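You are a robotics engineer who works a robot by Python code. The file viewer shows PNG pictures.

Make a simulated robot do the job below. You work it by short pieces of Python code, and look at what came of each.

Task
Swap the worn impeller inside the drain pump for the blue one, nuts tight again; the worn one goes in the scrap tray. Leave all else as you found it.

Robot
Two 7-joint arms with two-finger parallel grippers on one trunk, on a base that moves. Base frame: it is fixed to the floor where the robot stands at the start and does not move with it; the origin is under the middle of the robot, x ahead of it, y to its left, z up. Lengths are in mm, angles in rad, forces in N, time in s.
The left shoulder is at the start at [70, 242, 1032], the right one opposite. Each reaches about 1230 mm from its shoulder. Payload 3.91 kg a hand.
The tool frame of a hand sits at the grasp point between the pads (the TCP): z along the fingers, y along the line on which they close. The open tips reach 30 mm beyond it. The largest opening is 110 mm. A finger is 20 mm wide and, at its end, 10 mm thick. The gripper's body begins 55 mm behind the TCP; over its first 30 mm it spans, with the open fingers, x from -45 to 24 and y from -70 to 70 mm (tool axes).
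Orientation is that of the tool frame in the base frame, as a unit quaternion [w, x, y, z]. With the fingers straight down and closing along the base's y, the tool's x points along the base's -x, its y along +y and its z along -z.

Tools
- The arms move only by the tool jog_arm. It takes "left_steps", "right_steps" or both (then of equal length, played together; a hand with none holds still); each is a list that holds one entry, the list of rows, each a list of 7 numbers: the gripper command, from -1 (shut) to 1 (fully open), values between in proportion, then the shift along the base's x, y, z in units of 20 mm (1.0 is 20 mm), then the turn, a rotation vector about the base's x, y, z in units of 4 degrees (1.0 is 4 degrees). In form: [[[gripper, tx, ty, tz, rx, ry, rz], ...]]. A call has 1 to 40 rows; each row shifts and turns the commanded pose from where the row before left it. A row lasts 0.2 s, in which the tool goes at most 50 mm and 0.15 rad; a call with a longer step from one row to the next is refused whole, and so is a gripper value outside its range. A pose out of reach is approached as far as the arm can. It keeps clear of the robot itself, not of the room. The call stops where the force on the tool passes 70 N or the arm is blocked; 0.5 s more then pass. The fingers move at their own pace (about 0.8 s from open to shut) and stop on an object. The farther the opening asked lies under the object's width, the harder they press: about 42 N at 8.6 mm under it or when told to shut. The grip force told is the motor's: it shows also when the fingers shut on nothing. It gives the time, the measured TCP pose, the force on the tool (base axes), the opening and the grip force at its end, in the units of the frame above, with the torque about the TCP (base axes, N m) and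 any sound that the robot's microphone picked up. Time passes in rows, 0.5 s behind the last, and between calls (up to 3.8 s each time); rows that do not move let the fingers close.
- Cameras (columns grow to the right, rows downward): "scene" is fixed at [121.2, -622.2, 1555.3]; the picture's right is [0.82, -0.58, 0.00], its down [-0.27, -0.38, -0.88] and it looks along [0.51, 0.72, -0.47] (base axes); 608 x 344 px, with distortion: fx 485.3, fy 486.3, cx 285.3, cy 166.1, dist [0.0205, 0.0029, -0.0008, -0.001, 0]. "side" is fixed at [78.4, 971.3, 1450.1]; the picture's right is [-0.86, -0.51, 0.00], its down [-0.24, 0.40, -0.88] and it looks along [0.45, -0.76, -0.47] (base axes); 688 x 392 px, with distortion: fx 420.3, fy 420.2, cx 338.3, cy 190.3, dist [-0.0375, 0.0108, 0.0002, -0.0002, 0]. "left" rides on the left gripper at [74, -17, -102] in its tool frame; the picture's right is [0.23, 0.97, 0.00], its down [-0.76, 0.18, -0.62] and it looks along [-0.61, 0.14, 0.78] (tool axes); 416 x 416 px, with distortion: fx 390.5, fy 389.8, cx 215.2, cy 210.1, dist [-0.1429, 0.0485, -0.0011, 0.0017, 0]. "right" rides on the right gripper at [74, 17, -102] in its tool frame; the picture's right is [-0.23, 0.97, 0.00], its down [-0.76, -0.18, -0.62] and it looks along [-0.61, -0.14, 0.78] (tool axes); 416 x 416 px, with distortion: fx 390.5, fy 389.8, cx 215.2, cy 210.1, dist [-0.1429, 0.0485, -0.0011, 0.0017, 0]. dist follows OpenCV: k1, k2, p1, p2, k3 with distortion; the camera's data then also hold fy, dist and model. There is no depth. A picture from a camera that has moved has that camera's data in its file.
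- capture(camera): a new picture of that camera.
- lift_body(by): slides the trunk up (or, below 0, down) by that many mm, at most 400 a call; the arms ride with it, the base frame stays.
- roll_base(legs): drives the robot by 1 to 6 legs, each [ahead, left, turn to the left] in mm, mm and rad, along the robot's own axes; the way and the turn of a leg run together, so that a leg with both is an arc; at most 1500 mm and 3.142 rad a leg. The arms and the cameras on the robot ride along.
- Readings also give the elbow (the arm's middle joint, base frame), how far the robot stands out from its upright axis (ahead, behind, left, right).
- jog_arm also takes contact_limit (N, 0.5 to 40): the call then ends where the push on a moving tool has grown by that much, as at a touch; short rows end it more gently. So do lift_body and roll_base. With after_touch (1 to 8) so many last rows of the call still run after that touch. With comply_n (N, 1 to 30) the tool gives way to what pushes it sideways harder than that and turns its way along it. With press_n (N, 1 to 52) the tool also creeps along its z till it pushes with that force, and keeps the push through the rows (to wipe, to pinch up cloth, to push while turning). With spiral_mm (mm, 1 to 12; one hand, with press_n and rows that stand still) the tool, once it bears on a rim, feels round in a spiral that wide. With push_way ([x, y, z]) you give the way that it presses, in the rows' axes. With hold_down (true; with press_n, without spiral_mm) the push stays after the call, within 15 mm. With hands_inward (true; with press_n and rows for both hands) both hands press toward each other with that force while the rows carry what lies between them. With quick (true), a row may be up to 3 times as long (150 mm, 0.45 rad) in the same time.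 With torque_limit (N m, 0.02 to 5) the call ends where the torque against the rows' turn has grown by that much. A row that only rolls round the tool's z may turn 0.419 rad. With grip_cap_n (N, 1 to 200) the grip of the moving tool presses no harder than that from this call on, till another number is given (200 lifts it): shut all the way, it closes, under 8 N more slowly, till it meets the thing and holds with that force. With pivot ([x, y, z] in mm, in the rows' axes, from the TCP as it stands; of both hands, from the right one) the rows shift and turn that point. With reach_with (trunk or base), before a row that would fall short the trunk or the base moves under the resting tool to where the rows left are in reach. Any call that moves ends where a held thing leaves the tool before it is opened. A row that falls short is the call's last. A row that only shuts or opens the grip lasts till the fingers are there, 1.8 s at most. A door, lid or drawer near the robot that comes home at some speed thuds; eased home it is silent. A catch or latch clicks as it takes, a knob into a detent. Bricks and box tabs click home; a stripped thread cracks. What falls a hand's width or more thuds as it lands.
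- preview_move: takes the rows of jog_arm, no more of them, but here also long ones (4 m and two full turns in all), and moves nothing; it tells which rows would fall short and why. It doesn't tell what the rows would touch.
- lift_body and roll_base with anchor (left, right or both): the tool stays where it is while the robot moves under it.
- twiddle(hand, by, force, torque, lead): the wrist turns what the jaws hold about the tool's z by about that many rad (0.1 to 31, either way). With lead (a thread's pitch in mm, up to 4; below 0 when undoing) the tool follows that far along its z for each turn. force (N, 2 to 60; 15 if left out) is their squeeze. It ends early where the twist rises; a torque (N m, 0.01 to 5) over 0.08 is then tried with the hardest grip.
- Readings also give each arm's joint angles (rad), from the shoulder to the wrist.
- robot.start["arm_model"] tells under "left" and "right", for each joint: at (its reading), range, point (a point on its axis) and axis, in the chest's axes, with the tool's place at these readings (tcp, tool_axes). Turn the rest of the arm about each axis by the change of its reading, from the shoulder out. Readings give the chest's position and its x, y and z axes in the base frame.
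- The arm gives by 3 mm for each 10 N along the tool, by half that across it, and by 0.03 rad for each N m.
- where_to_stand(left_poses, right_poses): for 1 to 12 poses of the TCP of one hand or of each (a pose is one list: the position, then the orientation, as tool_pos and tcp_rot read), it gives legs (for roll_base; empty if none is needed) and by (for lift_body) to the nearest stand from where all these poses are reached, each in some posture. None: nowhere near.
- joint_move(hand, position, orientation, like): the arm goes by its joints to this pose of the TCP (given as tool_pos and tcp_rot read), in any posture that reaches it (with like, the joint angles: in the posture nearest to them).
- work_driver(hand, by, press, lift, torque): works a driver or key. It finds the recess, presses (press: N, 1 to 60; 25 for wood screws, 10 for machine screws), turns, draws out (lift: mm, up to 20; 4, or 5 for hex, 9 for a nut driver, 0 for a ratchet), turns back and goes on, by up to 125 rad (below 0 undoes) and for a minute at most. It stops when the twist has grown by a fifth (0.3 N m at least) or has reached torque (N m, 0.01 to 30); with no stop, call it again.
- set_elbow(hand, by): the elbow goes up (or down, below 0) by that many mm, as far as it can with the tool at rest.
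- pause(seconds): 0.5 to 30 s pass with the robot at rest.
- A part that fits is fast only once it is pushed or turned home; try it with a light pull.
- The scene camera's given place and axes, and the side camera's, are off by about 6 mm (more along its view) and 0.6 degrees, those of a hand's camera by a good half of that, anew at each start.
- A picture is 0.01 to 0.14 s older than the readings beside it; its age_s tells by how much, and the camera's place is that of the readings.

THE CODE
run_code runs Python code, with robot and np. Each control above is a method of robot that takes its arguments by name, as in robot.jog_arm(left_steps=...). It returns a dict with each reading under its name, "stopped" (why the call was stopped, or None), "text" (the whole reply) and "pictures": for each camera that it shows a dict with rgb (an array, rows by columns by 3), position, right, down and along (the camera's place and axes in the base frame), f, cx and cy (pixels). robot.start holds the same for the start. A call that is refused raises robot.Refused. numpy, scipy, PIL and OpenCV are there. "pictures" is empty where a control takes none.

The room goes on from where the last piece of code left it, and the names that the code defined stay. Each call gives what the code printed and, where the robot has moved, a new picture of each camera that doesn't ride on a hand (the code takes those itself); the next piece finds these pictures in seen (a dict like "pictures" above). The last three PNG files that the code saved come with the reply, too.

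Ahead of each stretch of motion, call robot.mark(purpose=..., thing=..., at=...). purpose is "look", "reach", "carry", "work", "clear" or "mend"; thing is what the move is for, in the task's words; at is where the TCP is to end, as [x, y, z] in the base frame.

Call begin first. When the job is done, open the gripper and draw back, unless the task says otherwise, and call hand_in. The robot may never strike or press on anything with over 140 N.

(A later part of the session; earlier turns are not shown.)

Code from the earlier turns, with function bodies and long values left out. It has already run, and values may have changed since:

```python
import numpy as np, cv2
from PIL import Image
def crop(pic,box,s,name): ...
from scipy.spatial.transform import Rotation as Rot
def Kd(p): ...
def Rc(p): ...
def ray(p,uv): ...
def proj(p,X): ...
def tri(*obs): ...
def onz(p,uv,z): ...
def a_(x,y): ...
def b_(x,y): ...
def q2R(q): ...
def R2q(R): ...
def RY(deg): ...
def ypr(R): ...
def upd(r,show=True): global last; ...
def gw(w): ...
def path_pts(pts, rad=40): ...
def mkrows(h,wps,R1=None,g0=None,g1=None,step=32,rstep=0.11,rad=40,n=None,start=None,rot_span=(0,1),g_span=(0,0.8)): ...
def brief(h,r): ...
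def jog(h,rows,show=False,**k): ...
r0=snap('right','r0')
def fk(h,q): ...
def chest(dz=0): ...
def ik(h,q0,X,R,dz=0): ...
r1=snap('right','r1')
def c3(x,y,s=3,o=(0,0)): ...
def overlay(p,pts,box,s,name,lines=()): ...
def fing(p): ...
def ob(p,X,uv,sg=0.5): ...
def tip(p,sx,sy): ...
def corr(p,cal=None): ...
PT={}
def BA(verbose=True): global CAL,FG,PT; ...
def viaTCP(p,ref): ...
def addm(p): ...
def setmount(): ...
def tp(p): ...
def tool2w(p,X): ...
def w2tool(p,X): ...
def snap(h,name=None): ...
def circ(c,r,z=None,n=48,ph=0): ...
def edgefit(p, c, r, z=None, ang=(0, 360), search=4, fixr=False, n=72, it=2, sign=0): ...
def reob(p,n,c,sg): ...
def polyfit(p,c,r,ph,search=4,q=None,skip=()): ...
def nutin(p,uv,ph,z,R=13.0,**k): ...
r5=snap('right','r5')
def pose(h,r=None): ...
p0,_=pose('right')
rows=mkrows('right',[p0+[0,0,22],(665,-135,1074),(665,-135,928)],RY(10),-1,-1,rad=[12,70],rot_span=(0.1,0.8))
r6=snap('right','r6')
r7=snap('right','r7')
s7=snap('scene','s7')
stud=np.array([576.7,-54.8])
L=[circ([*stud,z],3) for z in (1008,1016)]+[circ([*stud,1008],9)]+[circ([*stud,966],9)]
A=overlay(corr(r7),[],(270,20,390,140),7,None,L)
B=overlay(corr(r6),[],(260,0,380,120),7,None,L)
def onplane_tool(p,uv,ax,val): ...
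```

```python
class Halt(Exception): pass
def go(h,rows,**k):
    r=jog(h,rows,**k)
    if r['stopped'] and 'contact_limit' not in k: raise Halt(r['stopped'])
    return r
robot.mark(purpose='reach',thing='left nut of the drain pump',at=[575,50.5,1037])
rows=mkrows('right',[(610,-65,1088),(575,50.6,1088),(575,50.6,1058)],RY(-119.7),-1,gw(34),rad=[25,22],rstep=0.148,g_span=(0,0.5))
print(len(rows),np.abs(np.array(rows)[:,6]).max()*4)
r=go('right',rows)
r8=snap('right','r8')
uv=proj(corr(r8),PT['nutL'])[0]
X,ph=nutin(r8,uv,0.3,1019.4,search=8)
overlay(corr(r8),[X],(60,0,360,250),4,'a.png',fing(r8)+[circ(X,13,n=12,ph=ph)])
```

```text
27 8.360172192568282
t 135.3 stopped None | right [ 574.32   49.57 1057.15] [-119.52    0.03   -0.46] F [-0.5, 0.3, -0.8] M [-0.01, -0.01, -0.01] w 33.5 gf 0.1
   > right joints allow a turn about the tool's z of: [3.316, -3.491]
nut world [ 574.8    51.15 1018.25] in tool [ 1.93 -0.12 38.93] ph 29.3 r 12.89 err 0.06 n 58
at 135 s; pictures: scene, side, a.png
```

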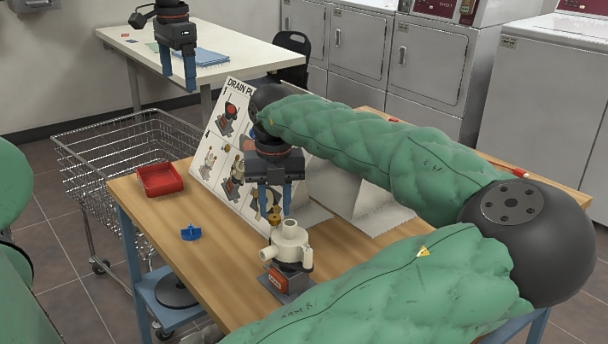

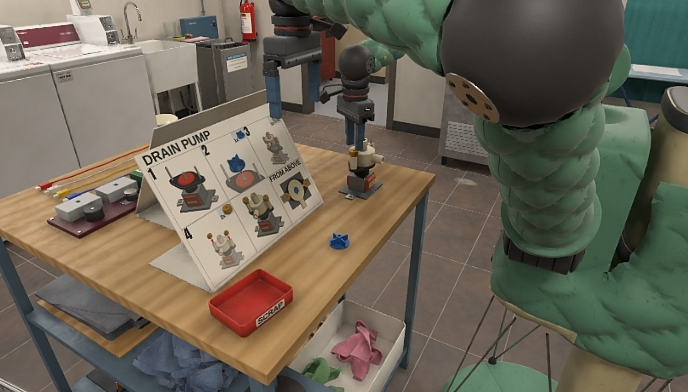

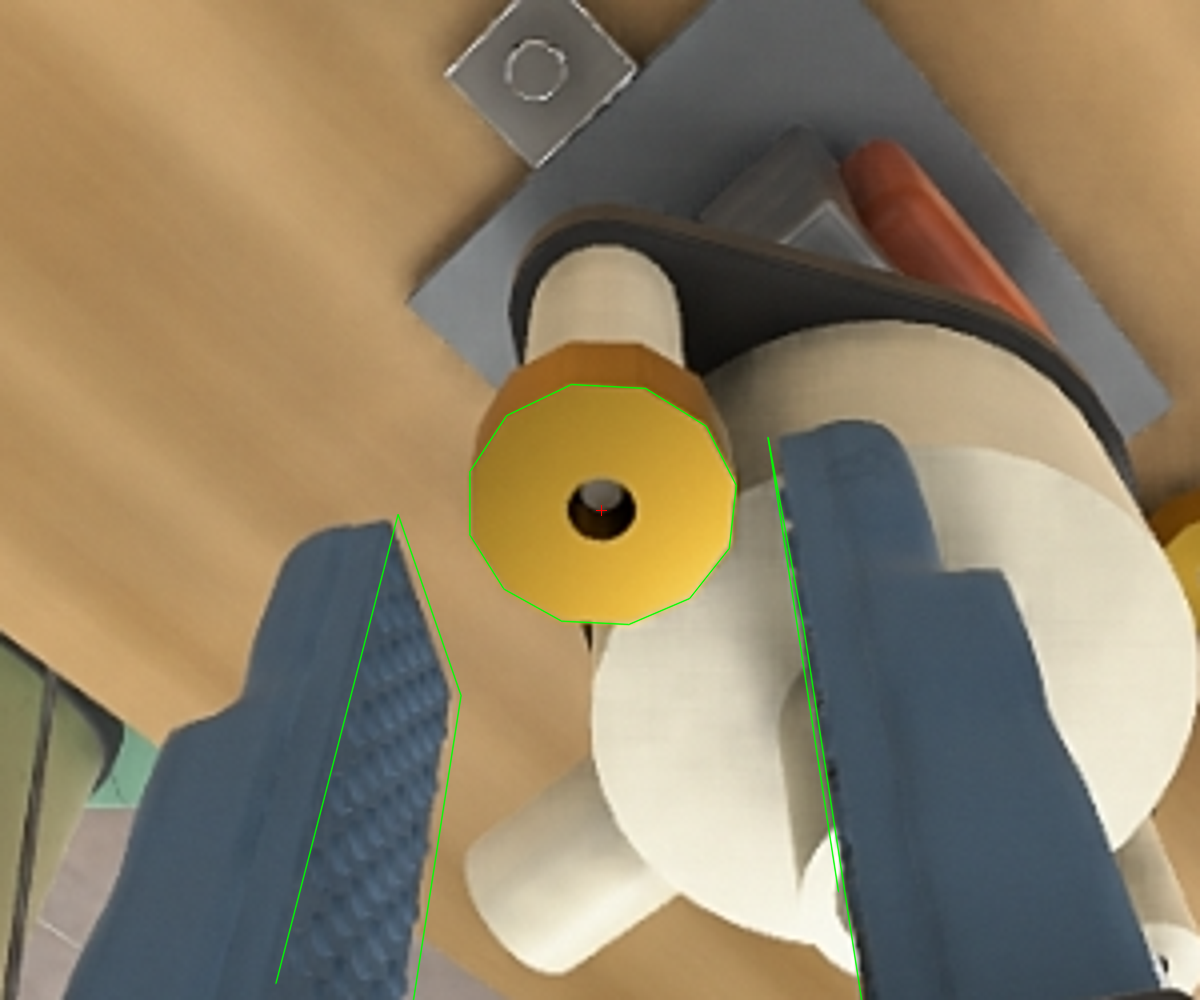

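```python
def aim(h,p,Xtool,R1,want):
    # start pose and TCP target so that a point seen at Xtool comes to lie at `want` in the tool frame
    st=pose(h); W=st[0]+st[1].apply(Xtool); return st,W-R1.apply(np.array(want,float))
st,T=aim('right',r8,[2.05,-0.1,38.6],RY(-135),[0,0,17.3]); print(st[0],T)
r=go('right',mkrows('right',[T],RY(-135),gw(34),gw(34),n=5,start=st))
r9=snap('right','r9'); print(r9['tcp'],tp(r9)[0])
X,ph=nutin(r9,proj(corr(r9),tool2w(r9,[0,0,17.3]))[0],0,tool2w(r9,[0,0,17.3])[2],search=5)
overlay(corr(r9),[X],(60,0,360,250),4,'a.png',fing(r9)+[circ(X,13,n=12,ph=ph)])
```

```text
[ 574.32   49.57 1057.15] [ 575.22   51.1  1035.83]
t 136.7 stopped None | right [ 574.36   51.79 1036.34] [-135.38   -0.27    0.38] F [0.0, -0.6, 0.2] M [0.06, 0.0, -0.03] w 33.5 gf 0.1
   > right joints allow a turn about the tool's z of: [2.967, -3.84]
[ 574.8   51.8 1036.2] [ 573.92   51.78 1036.47]
nut world [ 574.96   51.19 1019.09] in tool [ 0.21  1.18 17.38] ph 0.9 r 12.99 err 0.04 n 52
at 137 s; pictures: scene, side, a.png
```

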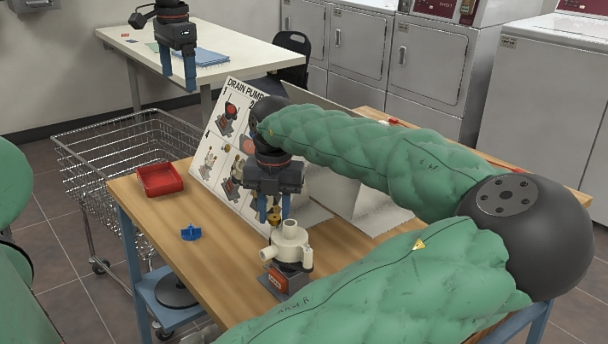

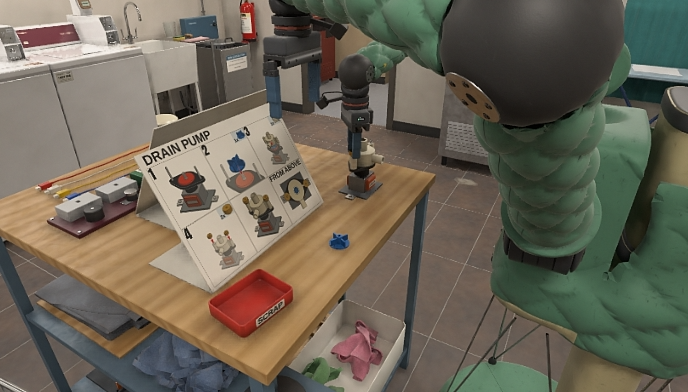

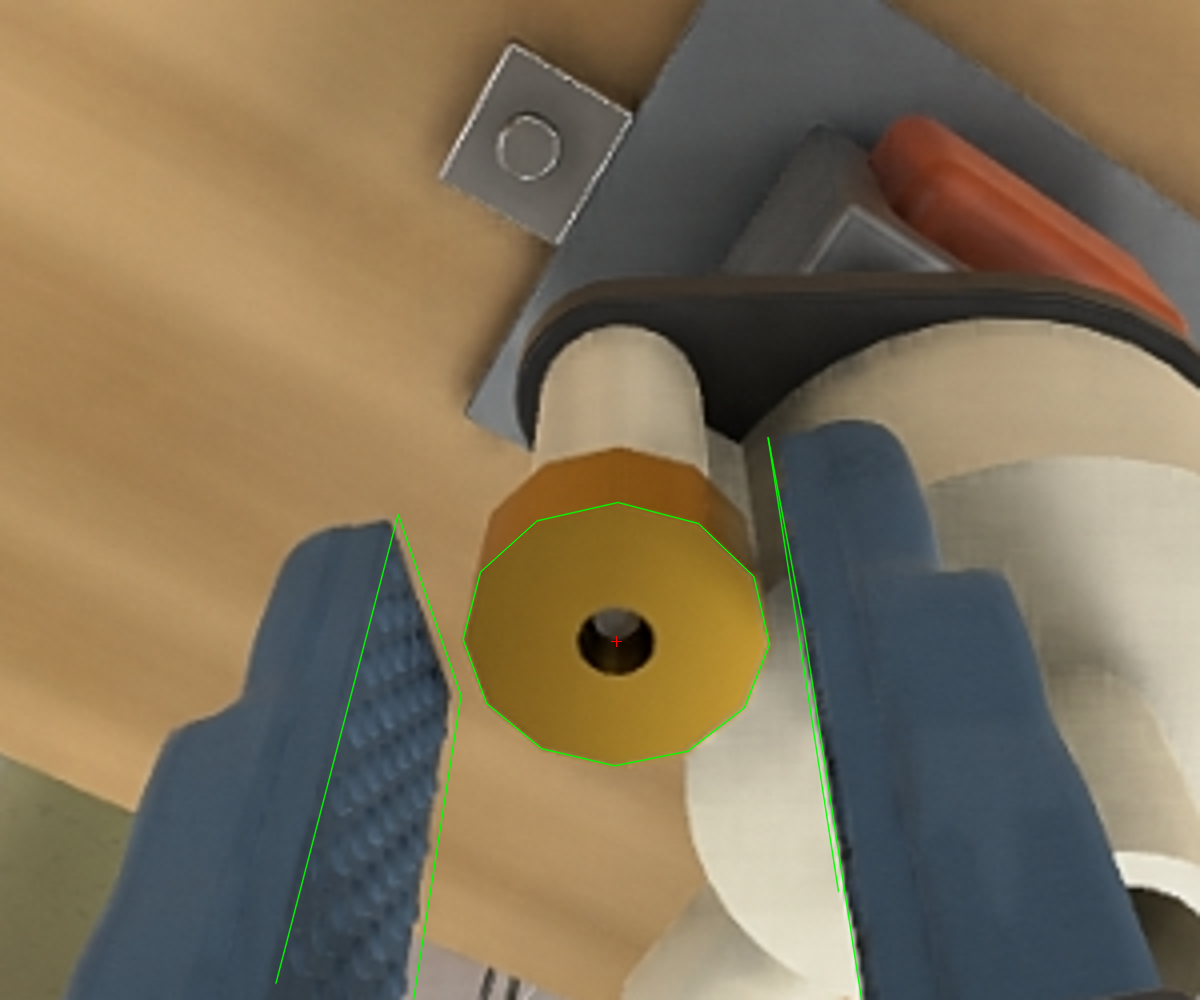

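```python
def tw(h,**k):
    r=upd(robot.twiddle(hand=h,**k),False); brief(h,r)
    for ln in r['text'].split('\n'):
        if not any(ln.startswith(x) for x in ('time_s','left_','right_','trunk travel','robot x','stands out','chest ')): print('   >',ln)
    print('   elbow',r[h+'_elbow'],r[h+'_joint angles'])
    return r
def nutheld(p,z=16,search=8):
    W=tool2w(p,[0,0,z]); best=None
    for ph in (0,10,20):
        try: o=polyfit(p,W,13,ph,search=search); o=polyfit(p,o[0],o[1],o[2],search=2.5)
        except Exception as e: continue
        if best is None or o[3]/o[4]**2<best[3]/best[4]**2: best=o
    c,rr,ph,e,n=best; q=corr(p); X=q['position']+(c-q['position'])*12.97/rr
    print('nut world',X,'in tool',w2tool(p,X),'ph %.1f err %.2f n %d'%(ph%30,e,n))
    overlay(q,[X],(60,0,360,250),4,'a.png',fing(p)+[circ(X,13,n=12,ph=ph)])
    return X,ph
robot.mark(purpose='work',thing='undo the left nut',at=[575,51,1042])
r=tw('right',by=-31,force=20,torque=1.0,lead=-0.5)
r10=snap('right','r10'); nutheld(r10)
```

```text
t 204.4 stopped None | right [ 575.44   50.26 1038.06] [65.82  0.77  0.91] F [0.1, 0.2, -0.5] M [-0.01, -0.01, -0.01] w 38.3 gf 0.0
   > fingers rolled: -25.482
   > strokes: 9
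   elbow [578.9, -424.4, 1058.9] [1.59, 0.407, -1.185, 2.039, -1.363, 1.892, -2.618]
nut world [ 574.37   50.61 1022.39] in tool [ 0.03  0.64 15.84] ph 21.0 err 0.03 n 60
at 204 s; pictures: scene, side, a.png
```

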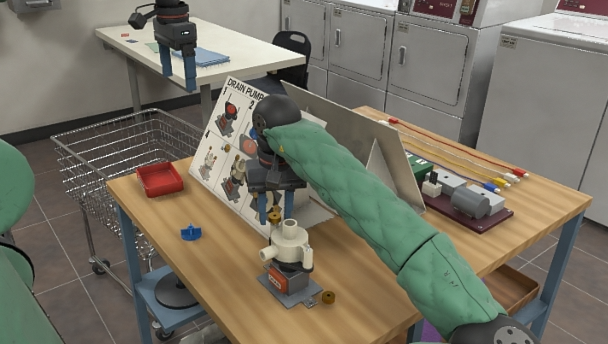

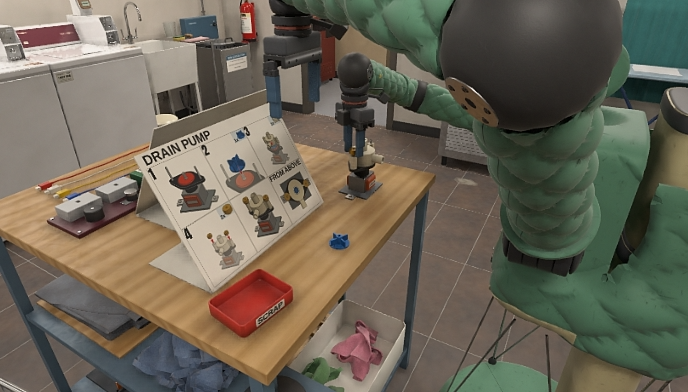

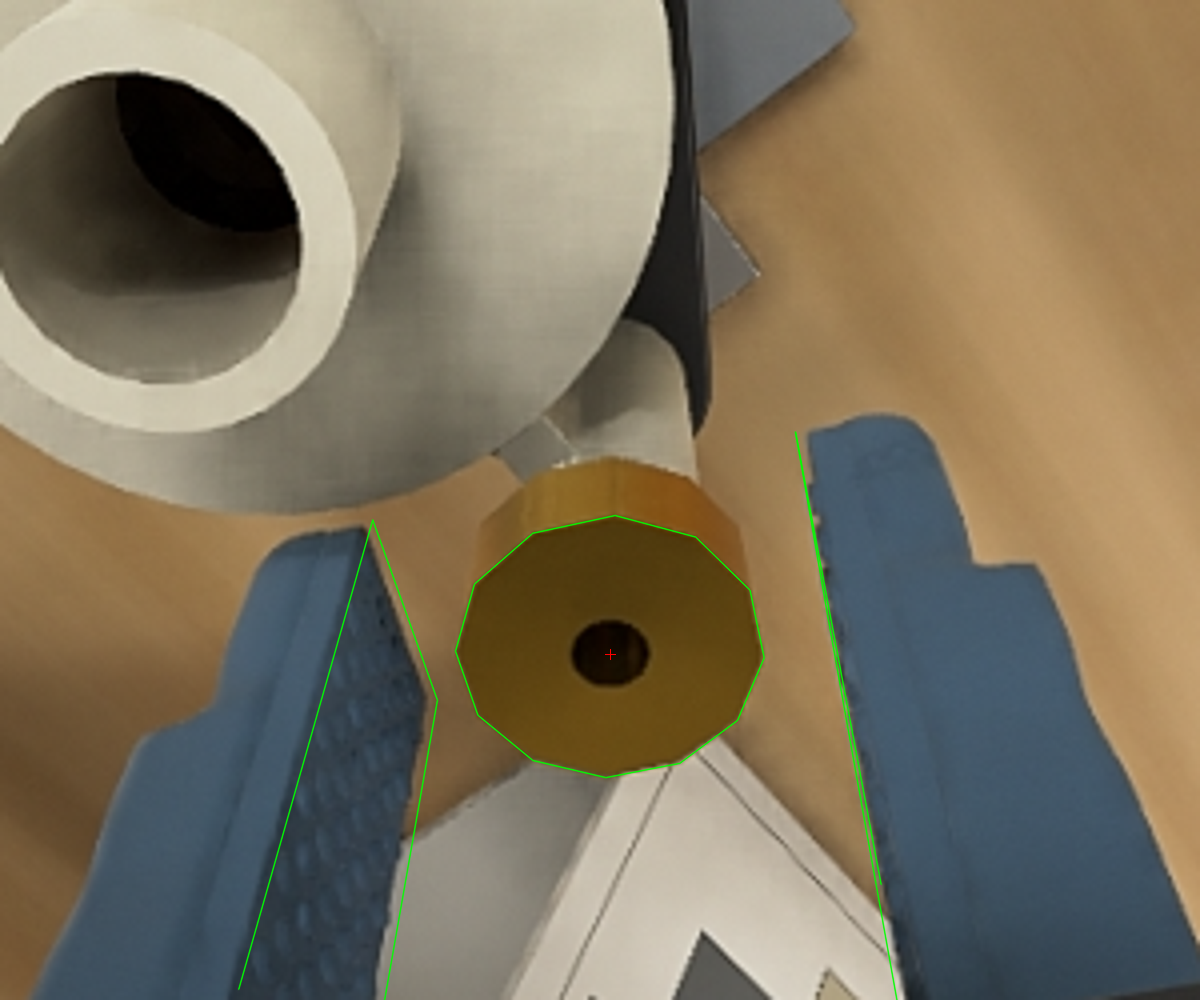

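```python
r=tw('right',by=-31,force=15,torque=1.0,lead=-0.5)
r11=snap('right','r11'); nutheld(r11)
```

```text
t 218.5 stopped it has come off its thread and is still held | right [ 576.75   51.01 1044.27] [66.02  0.79  1.13] F [0.6, -0.2, -1.2] M [-0.02, -0.02, 0.04] w 24.8 gf 12.4
   > fingers rolled: -3.142
   > strokes: 2
   > stopped: it has come off its thread and is still held
   elbow [573.6, -436.5, 1099.8] [1.674, 0.431, -1.265, 2.035, -1.319, 1.815, -2.641]
nut world [ 575.79   50.39 1029.61] in tool [ 1.27  0.21 14.13] ph 19.1 err 0.06 n 53
at 218 s; pictures: scene, side, a.png
```

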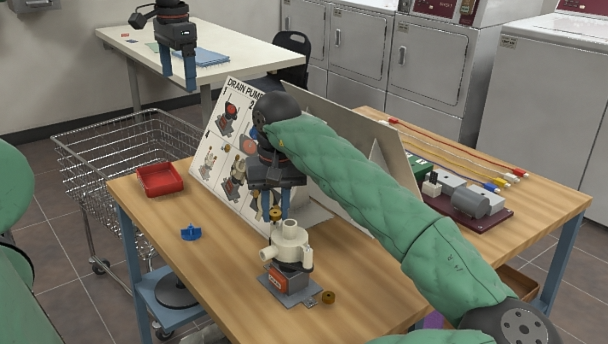

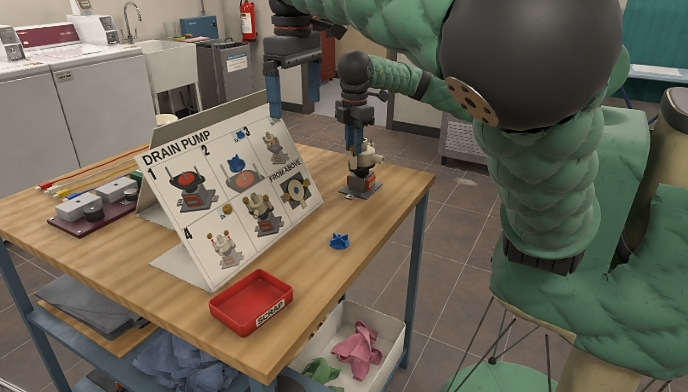

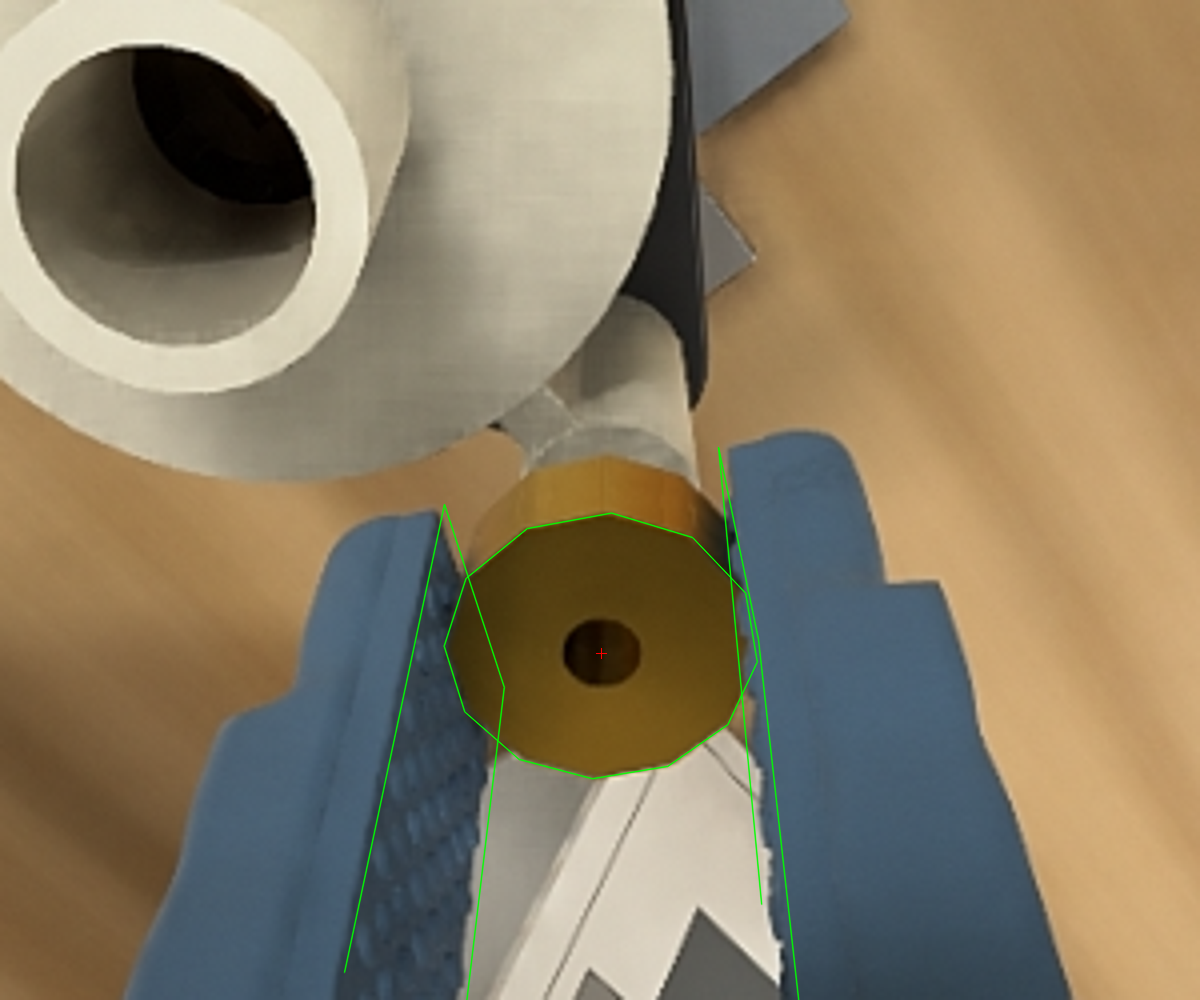

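```python
robot.mark(purpose='carry',thing='left nut, to the table behind the pump',at=[710,-65,913])
st=pose('right'); p0=st[0]
lift=[[-1,0,0,d/20,0,0,0] for d in (2,3,5,7)]
st2=(p0+[0,0,17],st[1])
rows=lift+mkrows('right',[p0+[0,0,36],(710,-65,1080),(710,-65,921)],RY(36),-1,-1,rad=[19,75],rot_span=(0.1,0.8),step=27,start=st2)[1:]
lift_extra=mkrows('right',[p0+[0,0,36],(710,-65,1080),(710,-65,921)],RY(36),-1,-1,rad=[19,75],rot_span=(0.1,0.8),step=27,start=st2)[0]
rows[4]=[rows[4][0]]+(np.array(rows[4][1:])+lift_extra[1:]).tolist()
print(np.cumsum(np.array(rows)[:,1:4]*20,axis=0)[:10]+p0)
print(robot.preview_move(right_steps=[rows])['text'])
r=go('right',rows,grip_cap_n=18)
r12=snap('right','r12'); nutheld(r12)
```

```text
[[ 576.75   51.01 1046.27]
 [ 576.75   51.01 1049.27]
 [ 576.75   51.01 1054.27]
 [ 576.75   51.01 1061.27]
 [ 579.3    48.78 1073.91]
 [ 590.41   39.12 1080.21]
 [ 607.96   23.83 1080.21]
 [ 628.03    6.36 1080.17]
 [ 648.09  -11.1  1080.13]
 [ 668.1   -28.52 1078.61]]
every row is in reach
t 222.5 stopped None | right [710.33 -66.36 919.56] [35.92 -0.28 -0.14] F [-0.1, -0.6, -1.1] M [0.02, -0.02, -0.01] w 24.7 gf 16.3
   > right joints allow a turn about the tool's z of: [5.411, -0.349]
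nut world [710.08 -66.72 905.88] in tool [ 1.18  0.16 14.33] ph 23.1 err 0.06 n 55
at 223 s; pictures: scene, side, a.png
```

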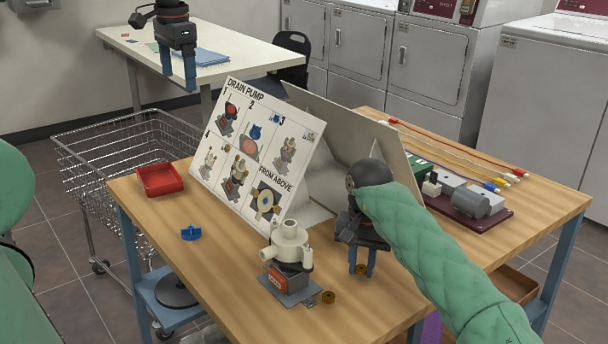

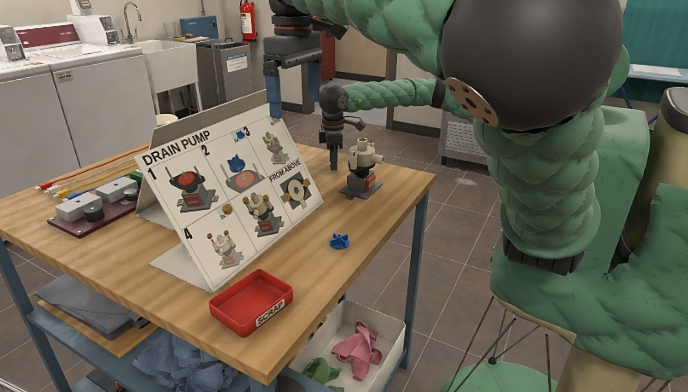

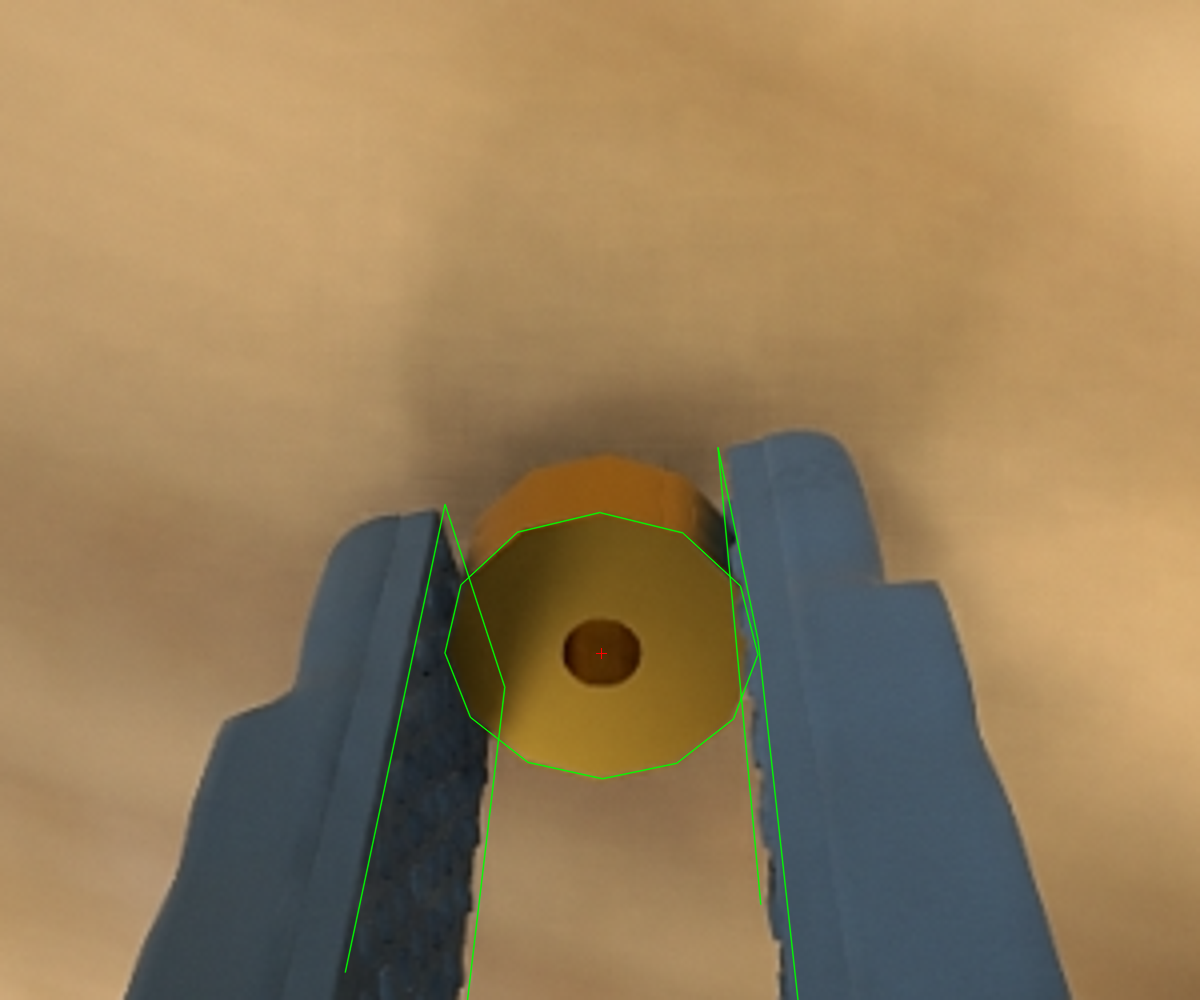

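```python
r=go('right',[[-1,0,0,-0.075,0,0,0]]*10,contact_limit=3.5)
r13=snap('right','r13')
if r['stopped'] and 'left the tool' not in r['stopped']:
    robot.mark(purpose='clear',thing='left nut on the table',at=[710,-66,913])
    r=go('right',[[gw(42),0,0,0,0,0,0]])
    r14=snap('right','r14'); NL,phL=nutheld(r14,14)
```

```text
t 224.5 stopped stopped in row 7 (right hand): the force on the tool changed by as much as was asked; the commanded pose now lies on the row's line, as far along as the tool got | right [709.84 -64.79 912.41] [35.94 -0.21 -0.17] F [-1.0, -0.3, 1.7] M [-0.01, 0.06, -0.01] w 24.7 gf 16.6
   > right joints allow a turn about the tool's z of: [5.411, -0.349]
   > stopped in row 7 (right hand): the force on the tool changed by as much as was asked; the commanded pose now lies on the row's line, as far along as the tool got
t 225.2 stopped None | right [709.44 -64.84 912.36] [36.   -0.07 -0.24] F [-0.7, 0.0, -0.3] M [0.0, -0.01, -0.02] w 41.4 gf 0.1
   > right joints allow a turn about the tool's z of: [5.411, -0.349]
nut world [708.88 -65.48 897.06] in tool [ 0.4   0.01 14.66] ph 20.6 err 0.06 n 49
at 225 s; pictures: scene, side, a.png
```

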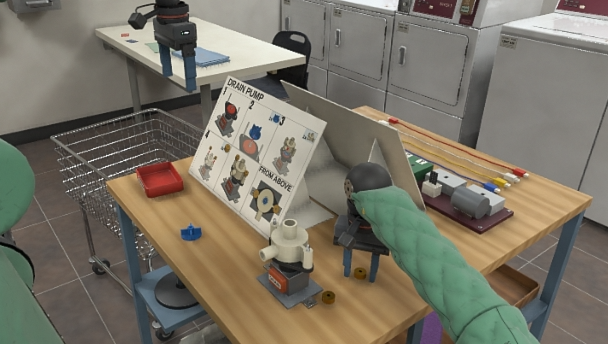

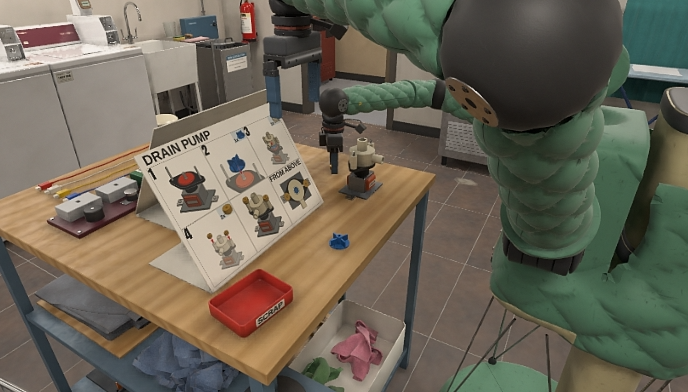

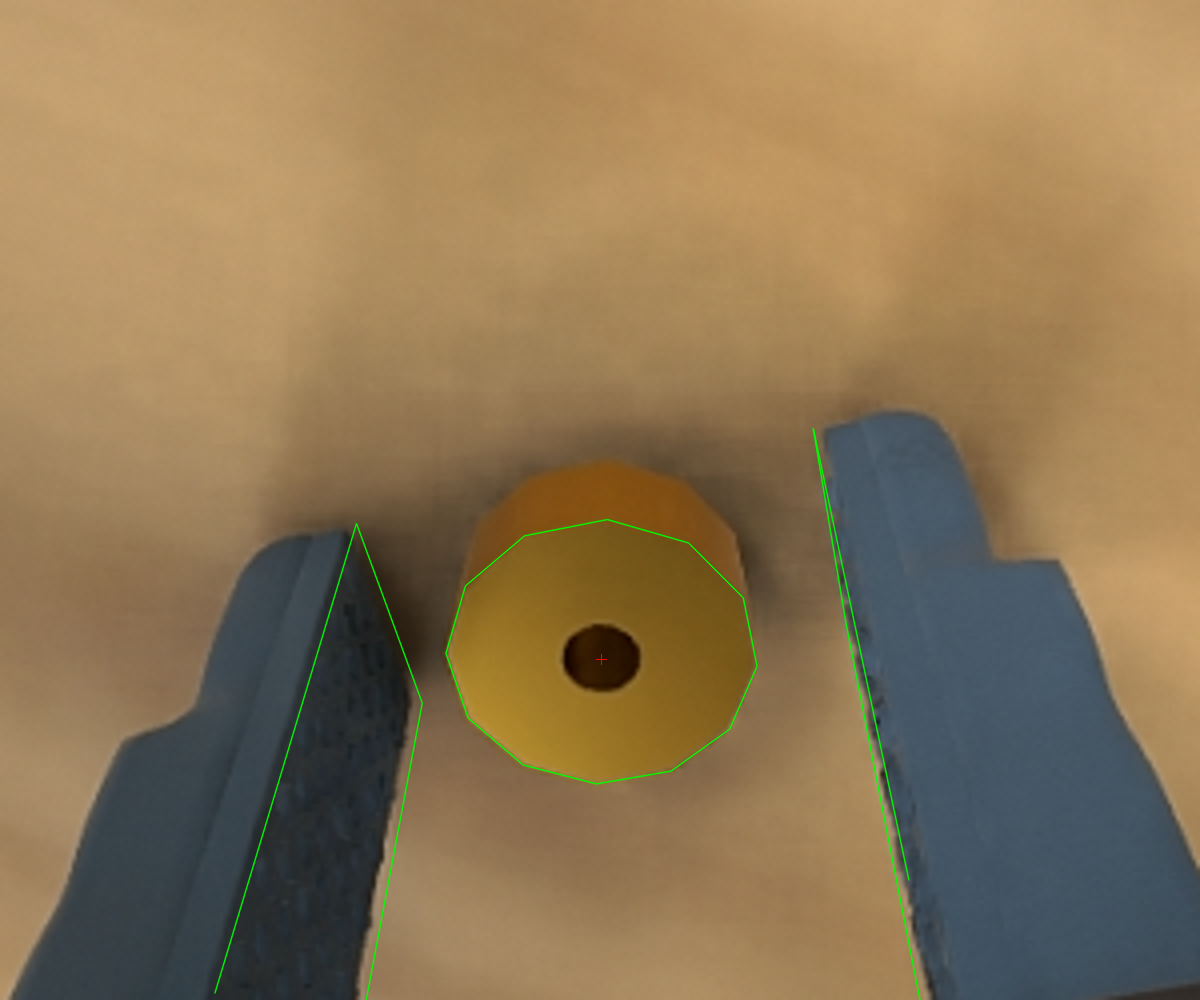

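```python
robot.mark(purpose='reach',thing='pump cover, by its inlet spout',at=[576,0.7,1037])
st=pose('right'); p0=st[0]
rows=mkrows('right',[(p0[0],p0[1],1100),(575.8,0.7,1100),(575.8,0.7,1037)],RY(0),gw(42),gw(48),rad=[75,32],rot_span=(0.3,0.85),start=st,g_span=(0.3,0.6))
print(np.cumsum(np.array(rows)[:,1:4]*20,axis=0)+p0)
r=go('right',rows,grip_cap_n=200)
r15=snap('right','r15'); print(r15['tcp'],tp(r15)[0])
o=edgefit(r15,PT['inlet'],14,search=8); print(o,w2tool(r15,o[0]))
o2=edgefit(r15,o[0],10.2,search=4); print(o2,w2tool(r15,o2[0]))
overlay(corr(r15),[],(0,0,416,310),4,'a.png',fing(r15)+[circ(o[0],o[1]),circ(o2[0],o2[1])])
```

```text
[[ 709.44  -64.84  916.1 ]
 [ 709.44  -64.84  927.32]
 [ 709.44  -64.84  946.03]
 [ 709.44  -64.84  972.22]
 [ 709.44  -64.84 1002.16]
 [ 709.21  -64.73 1032.09]
 [ 704.11  -62.22 1061.34]
 [ 688.56  -54.6  1085.32]
 [ 664.3   -42.7  1097.51]
 [ 637.59  -29.6  1100.  ]
 [ 610.71  -16.42 1100.  ]
 [ 584.96   -3.79 1093.9 ]
 [ 575.89    0.66 1070.67]
 [ 575.8     0.7  1051.97]
 [ 575.8     0.7  1040.74]
 [ 575.8     0.7  1037.  ]]
t 228.7 stopped None | right [ 577.41    1.59 1035.6 ] [ 0.31 -0.11 -0.13] F [-0.2, -0.2, 0.9] M [0.01, 0.0, 0.01] w 47.5 gf 0.2
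   > right joints allow a turn about the tool's z of: [5.236, -1.396]
[ 577.3    1.3 1035.3] [ 577.53    1.88 1035.9 ]
(array([ 575.27,    0.24, 1033.94]), 12.82, 0.15, 27) [ 2.27 -1.62  1.96]
(array([ 575.23,   -0.39, 1033.94]), 10.43, 0.17, 23) [ 2.31 -2.25  1.96]
at 229 s; pictures: scene, side, a.png
```

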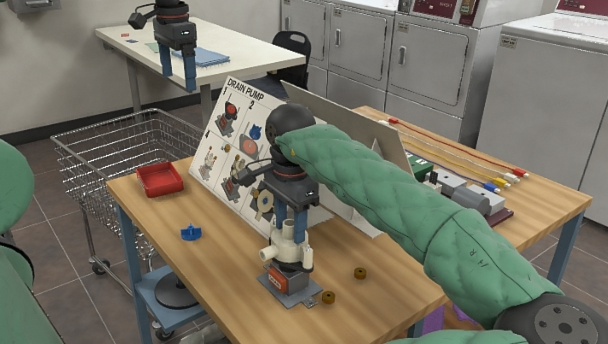

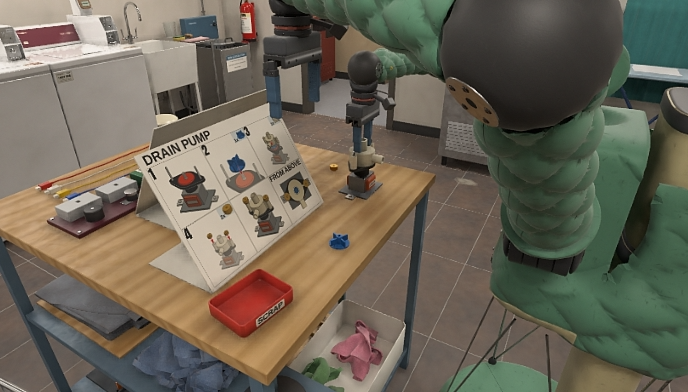

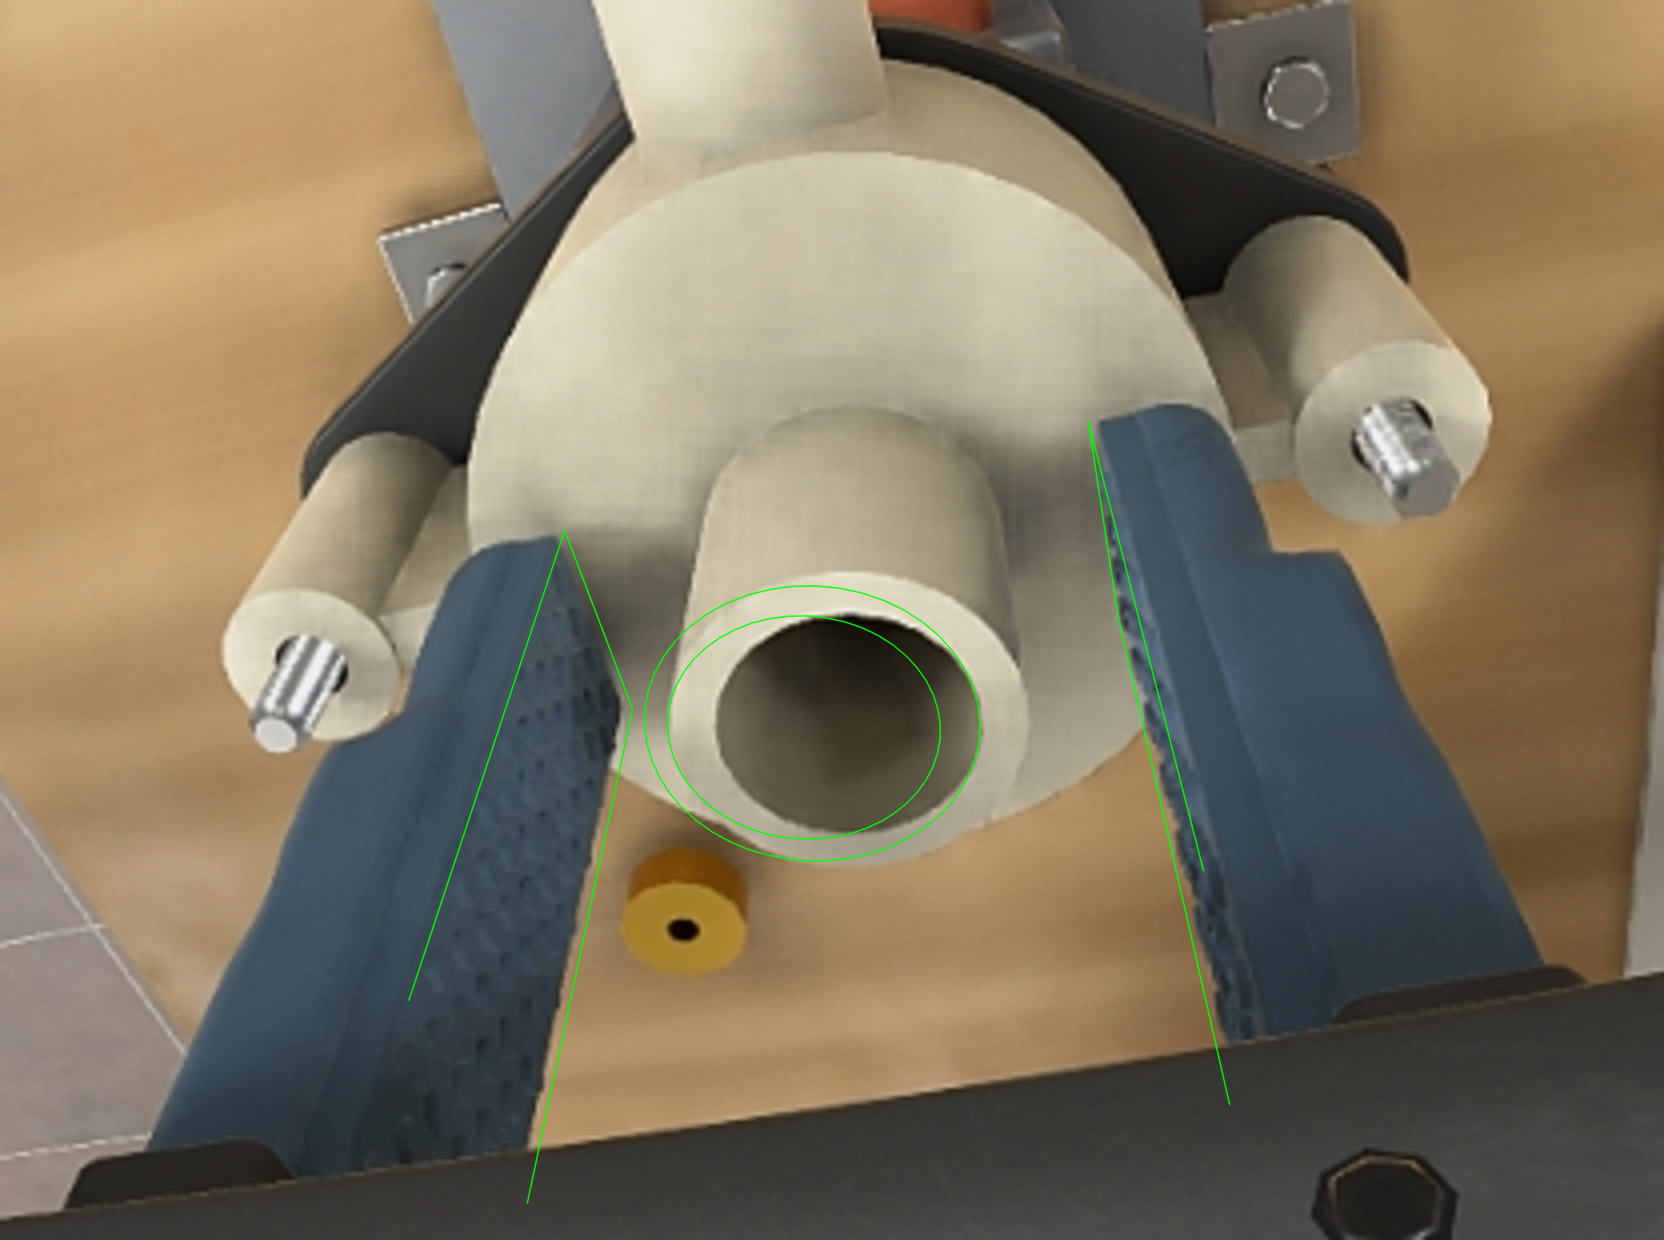

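```python
q=corr(r15)
o2=edgefit(r15,onz(q,c3(849,722,4),1033.5),10.2,search=3,sign=1); print(o2,w2tool(r15,o2[0]))
o=edgefit(r15,o2[0],14,search=2.5); print(o,w2tool(r15,o[0]))
o3=edgefit(r15,[*o2[0][:2],1003.5],35,search=5,ang=(110,250)); print(o3,w2tool(r15,o3[0]))
bR=edgefit(r15,onz(q,c3(311,663,4),1003.5),8.5,search=2.5); bL=edgefit(r15,onz(q,c3(1393,432,4),1003.5),8.5,search=2.5)
print(bR,w2tool(r15,bR[0]));print(bL,w2tool(r15,bL[0]))
for uv in [(276,735),(1427,488)]: X=onz(q,c3(*uv,4),1014.5); print(X,w2tool(r15,X))
print(onz(q,c3(683,929,4),897.5))
overlay(q,[],(0,0,416,250),4,'a.png',[circ(k[0],k[1]) for k in (o,o2,o3,bR,bL)])
```

```text
(array([ 575.93,    2.98, 1033.5 ]), 10.21, 0.04, 72) [1.59 1.11 2.4 ]
(array([ 575.91,    2.95, 1033.5 ]), 13.79, 0.04, 66) [1.61 1.08 2.4 ]
(array([ 576.4 ,    2.78, 1003.5 ]), 35.64, 0.05, 70) [ 1.18  0.92 32.4 ]
(array([ 577.44,  -52.64, 1003.5 ]), 8.9, 0.07, 62) [  0.53 -54.5   32.44]
(array([ 575.23,   52.08, 1003.5 ]), 8.83, 0.07, 70) [ 2.01 50.23 32.37]
[ 577.9   -52.99 1014.5 ] [  0.05 -54.86  21.44]
[ 574.9    52.14 1014.5 ] [ 2.32 50.29 21.37]
[709.62 -64.13 897.5 ]
at 229 s; pictures: a.png
```

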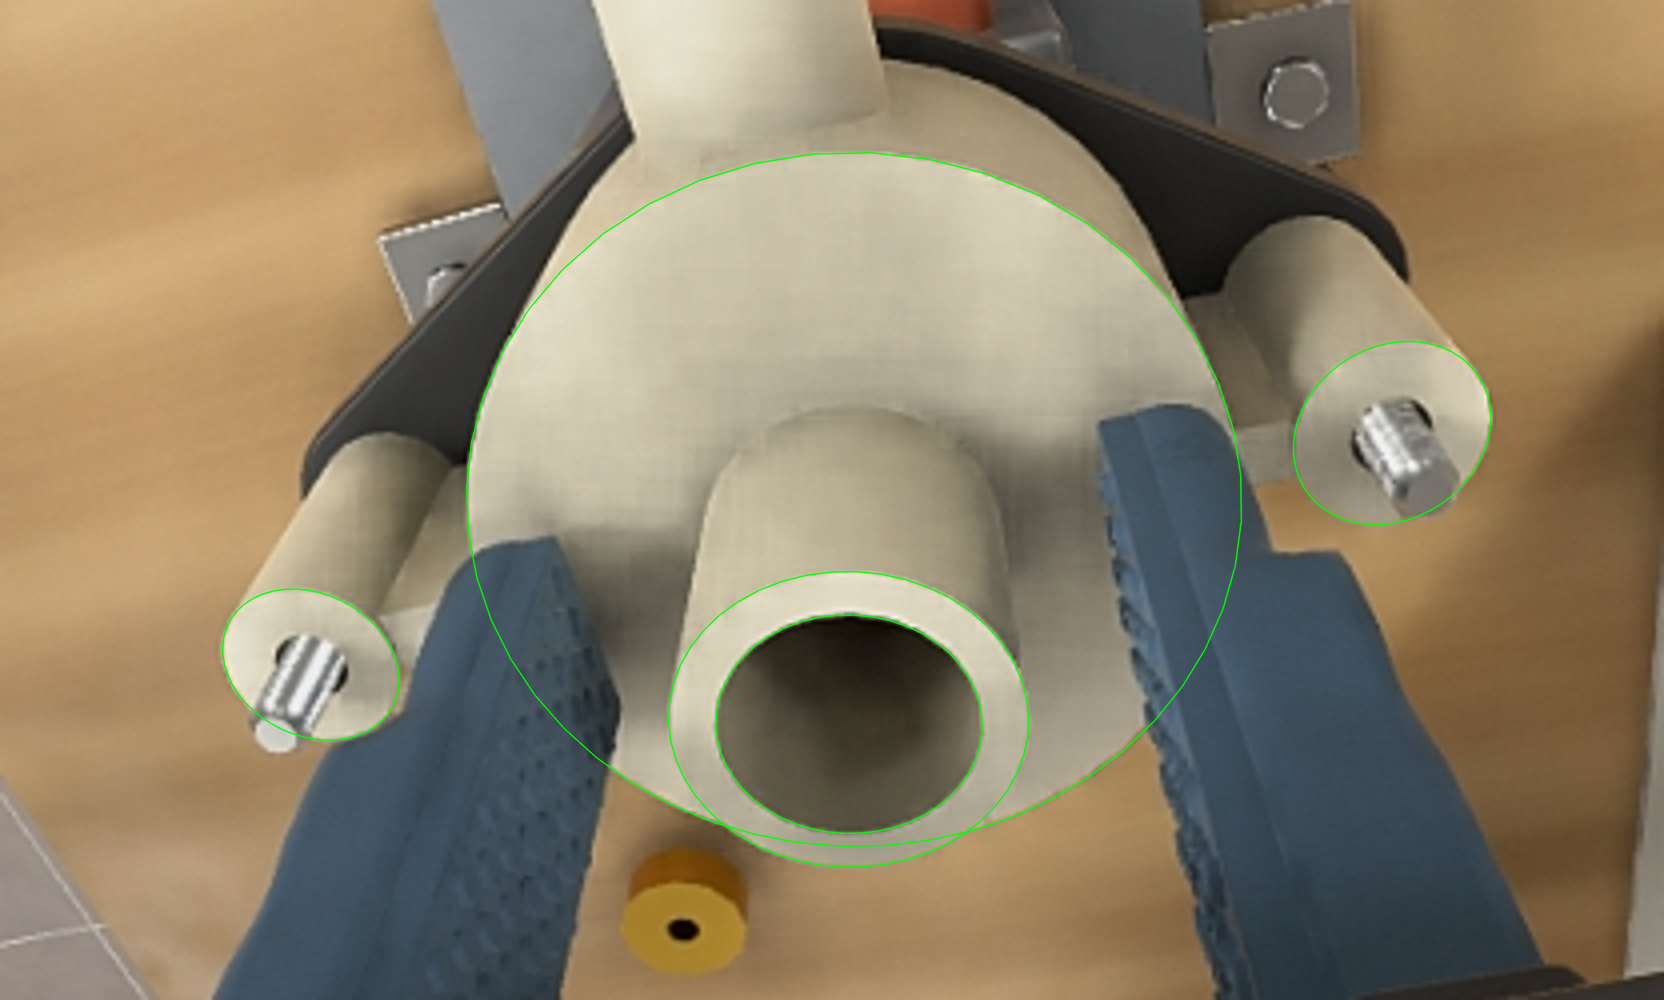

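```python
r=go('right',[[gw(36),-0.7/20,0.9/20,0,0,0,0],[-1,0,0,0,0,0,0]],grip_cap_n=30)
r16=snap('right','r16'); cover_seat=pose('right')
robot.mark(purpose='carry',thing='pump cover, up off the studs',at=[576,1,1092])
r=go('right',[[-1,0,0,d/20,0,0,0] for d in [2,4]+[5]*9+[4]],contact_limit=14)
r17=snap('right','r17'); cover_hover=pose('right'); s17=snap('scene','s17'); d17=snap('side','d17')
Image.fromarray(np.hstack([r16['rgb'][:300],r17['rgb'][:300]])).resize((1664,600),Image.BICUBIC).save('a.png')
crop(s17,(245,175,345,320),8,'b.png')
```

```text
t 229.8 stopped None | right [ 575.5     2.44 1036.67] [ 0.22 -0.12 -0.12] F [-0.6, -0.4, 1.1] M [0.06, 0.01, 0.01] w 27.6 gf 28.2
   > right joints allow a turn about the tool's z of: [5.236, -1.396]
t 232.6 stopped None | right [ 574.      1.6  1090.36] [ 0.15 -0.2  -0.14] F [0.4, -0.5, -0.9] M [-0.02, 0.0, -0.02] w 27.3 gf 28.6
   > right joints allow a turn about the tool's z of: [5.411, -1.396]
at 233 s; pictures: scene, side, a.png, b.png
```

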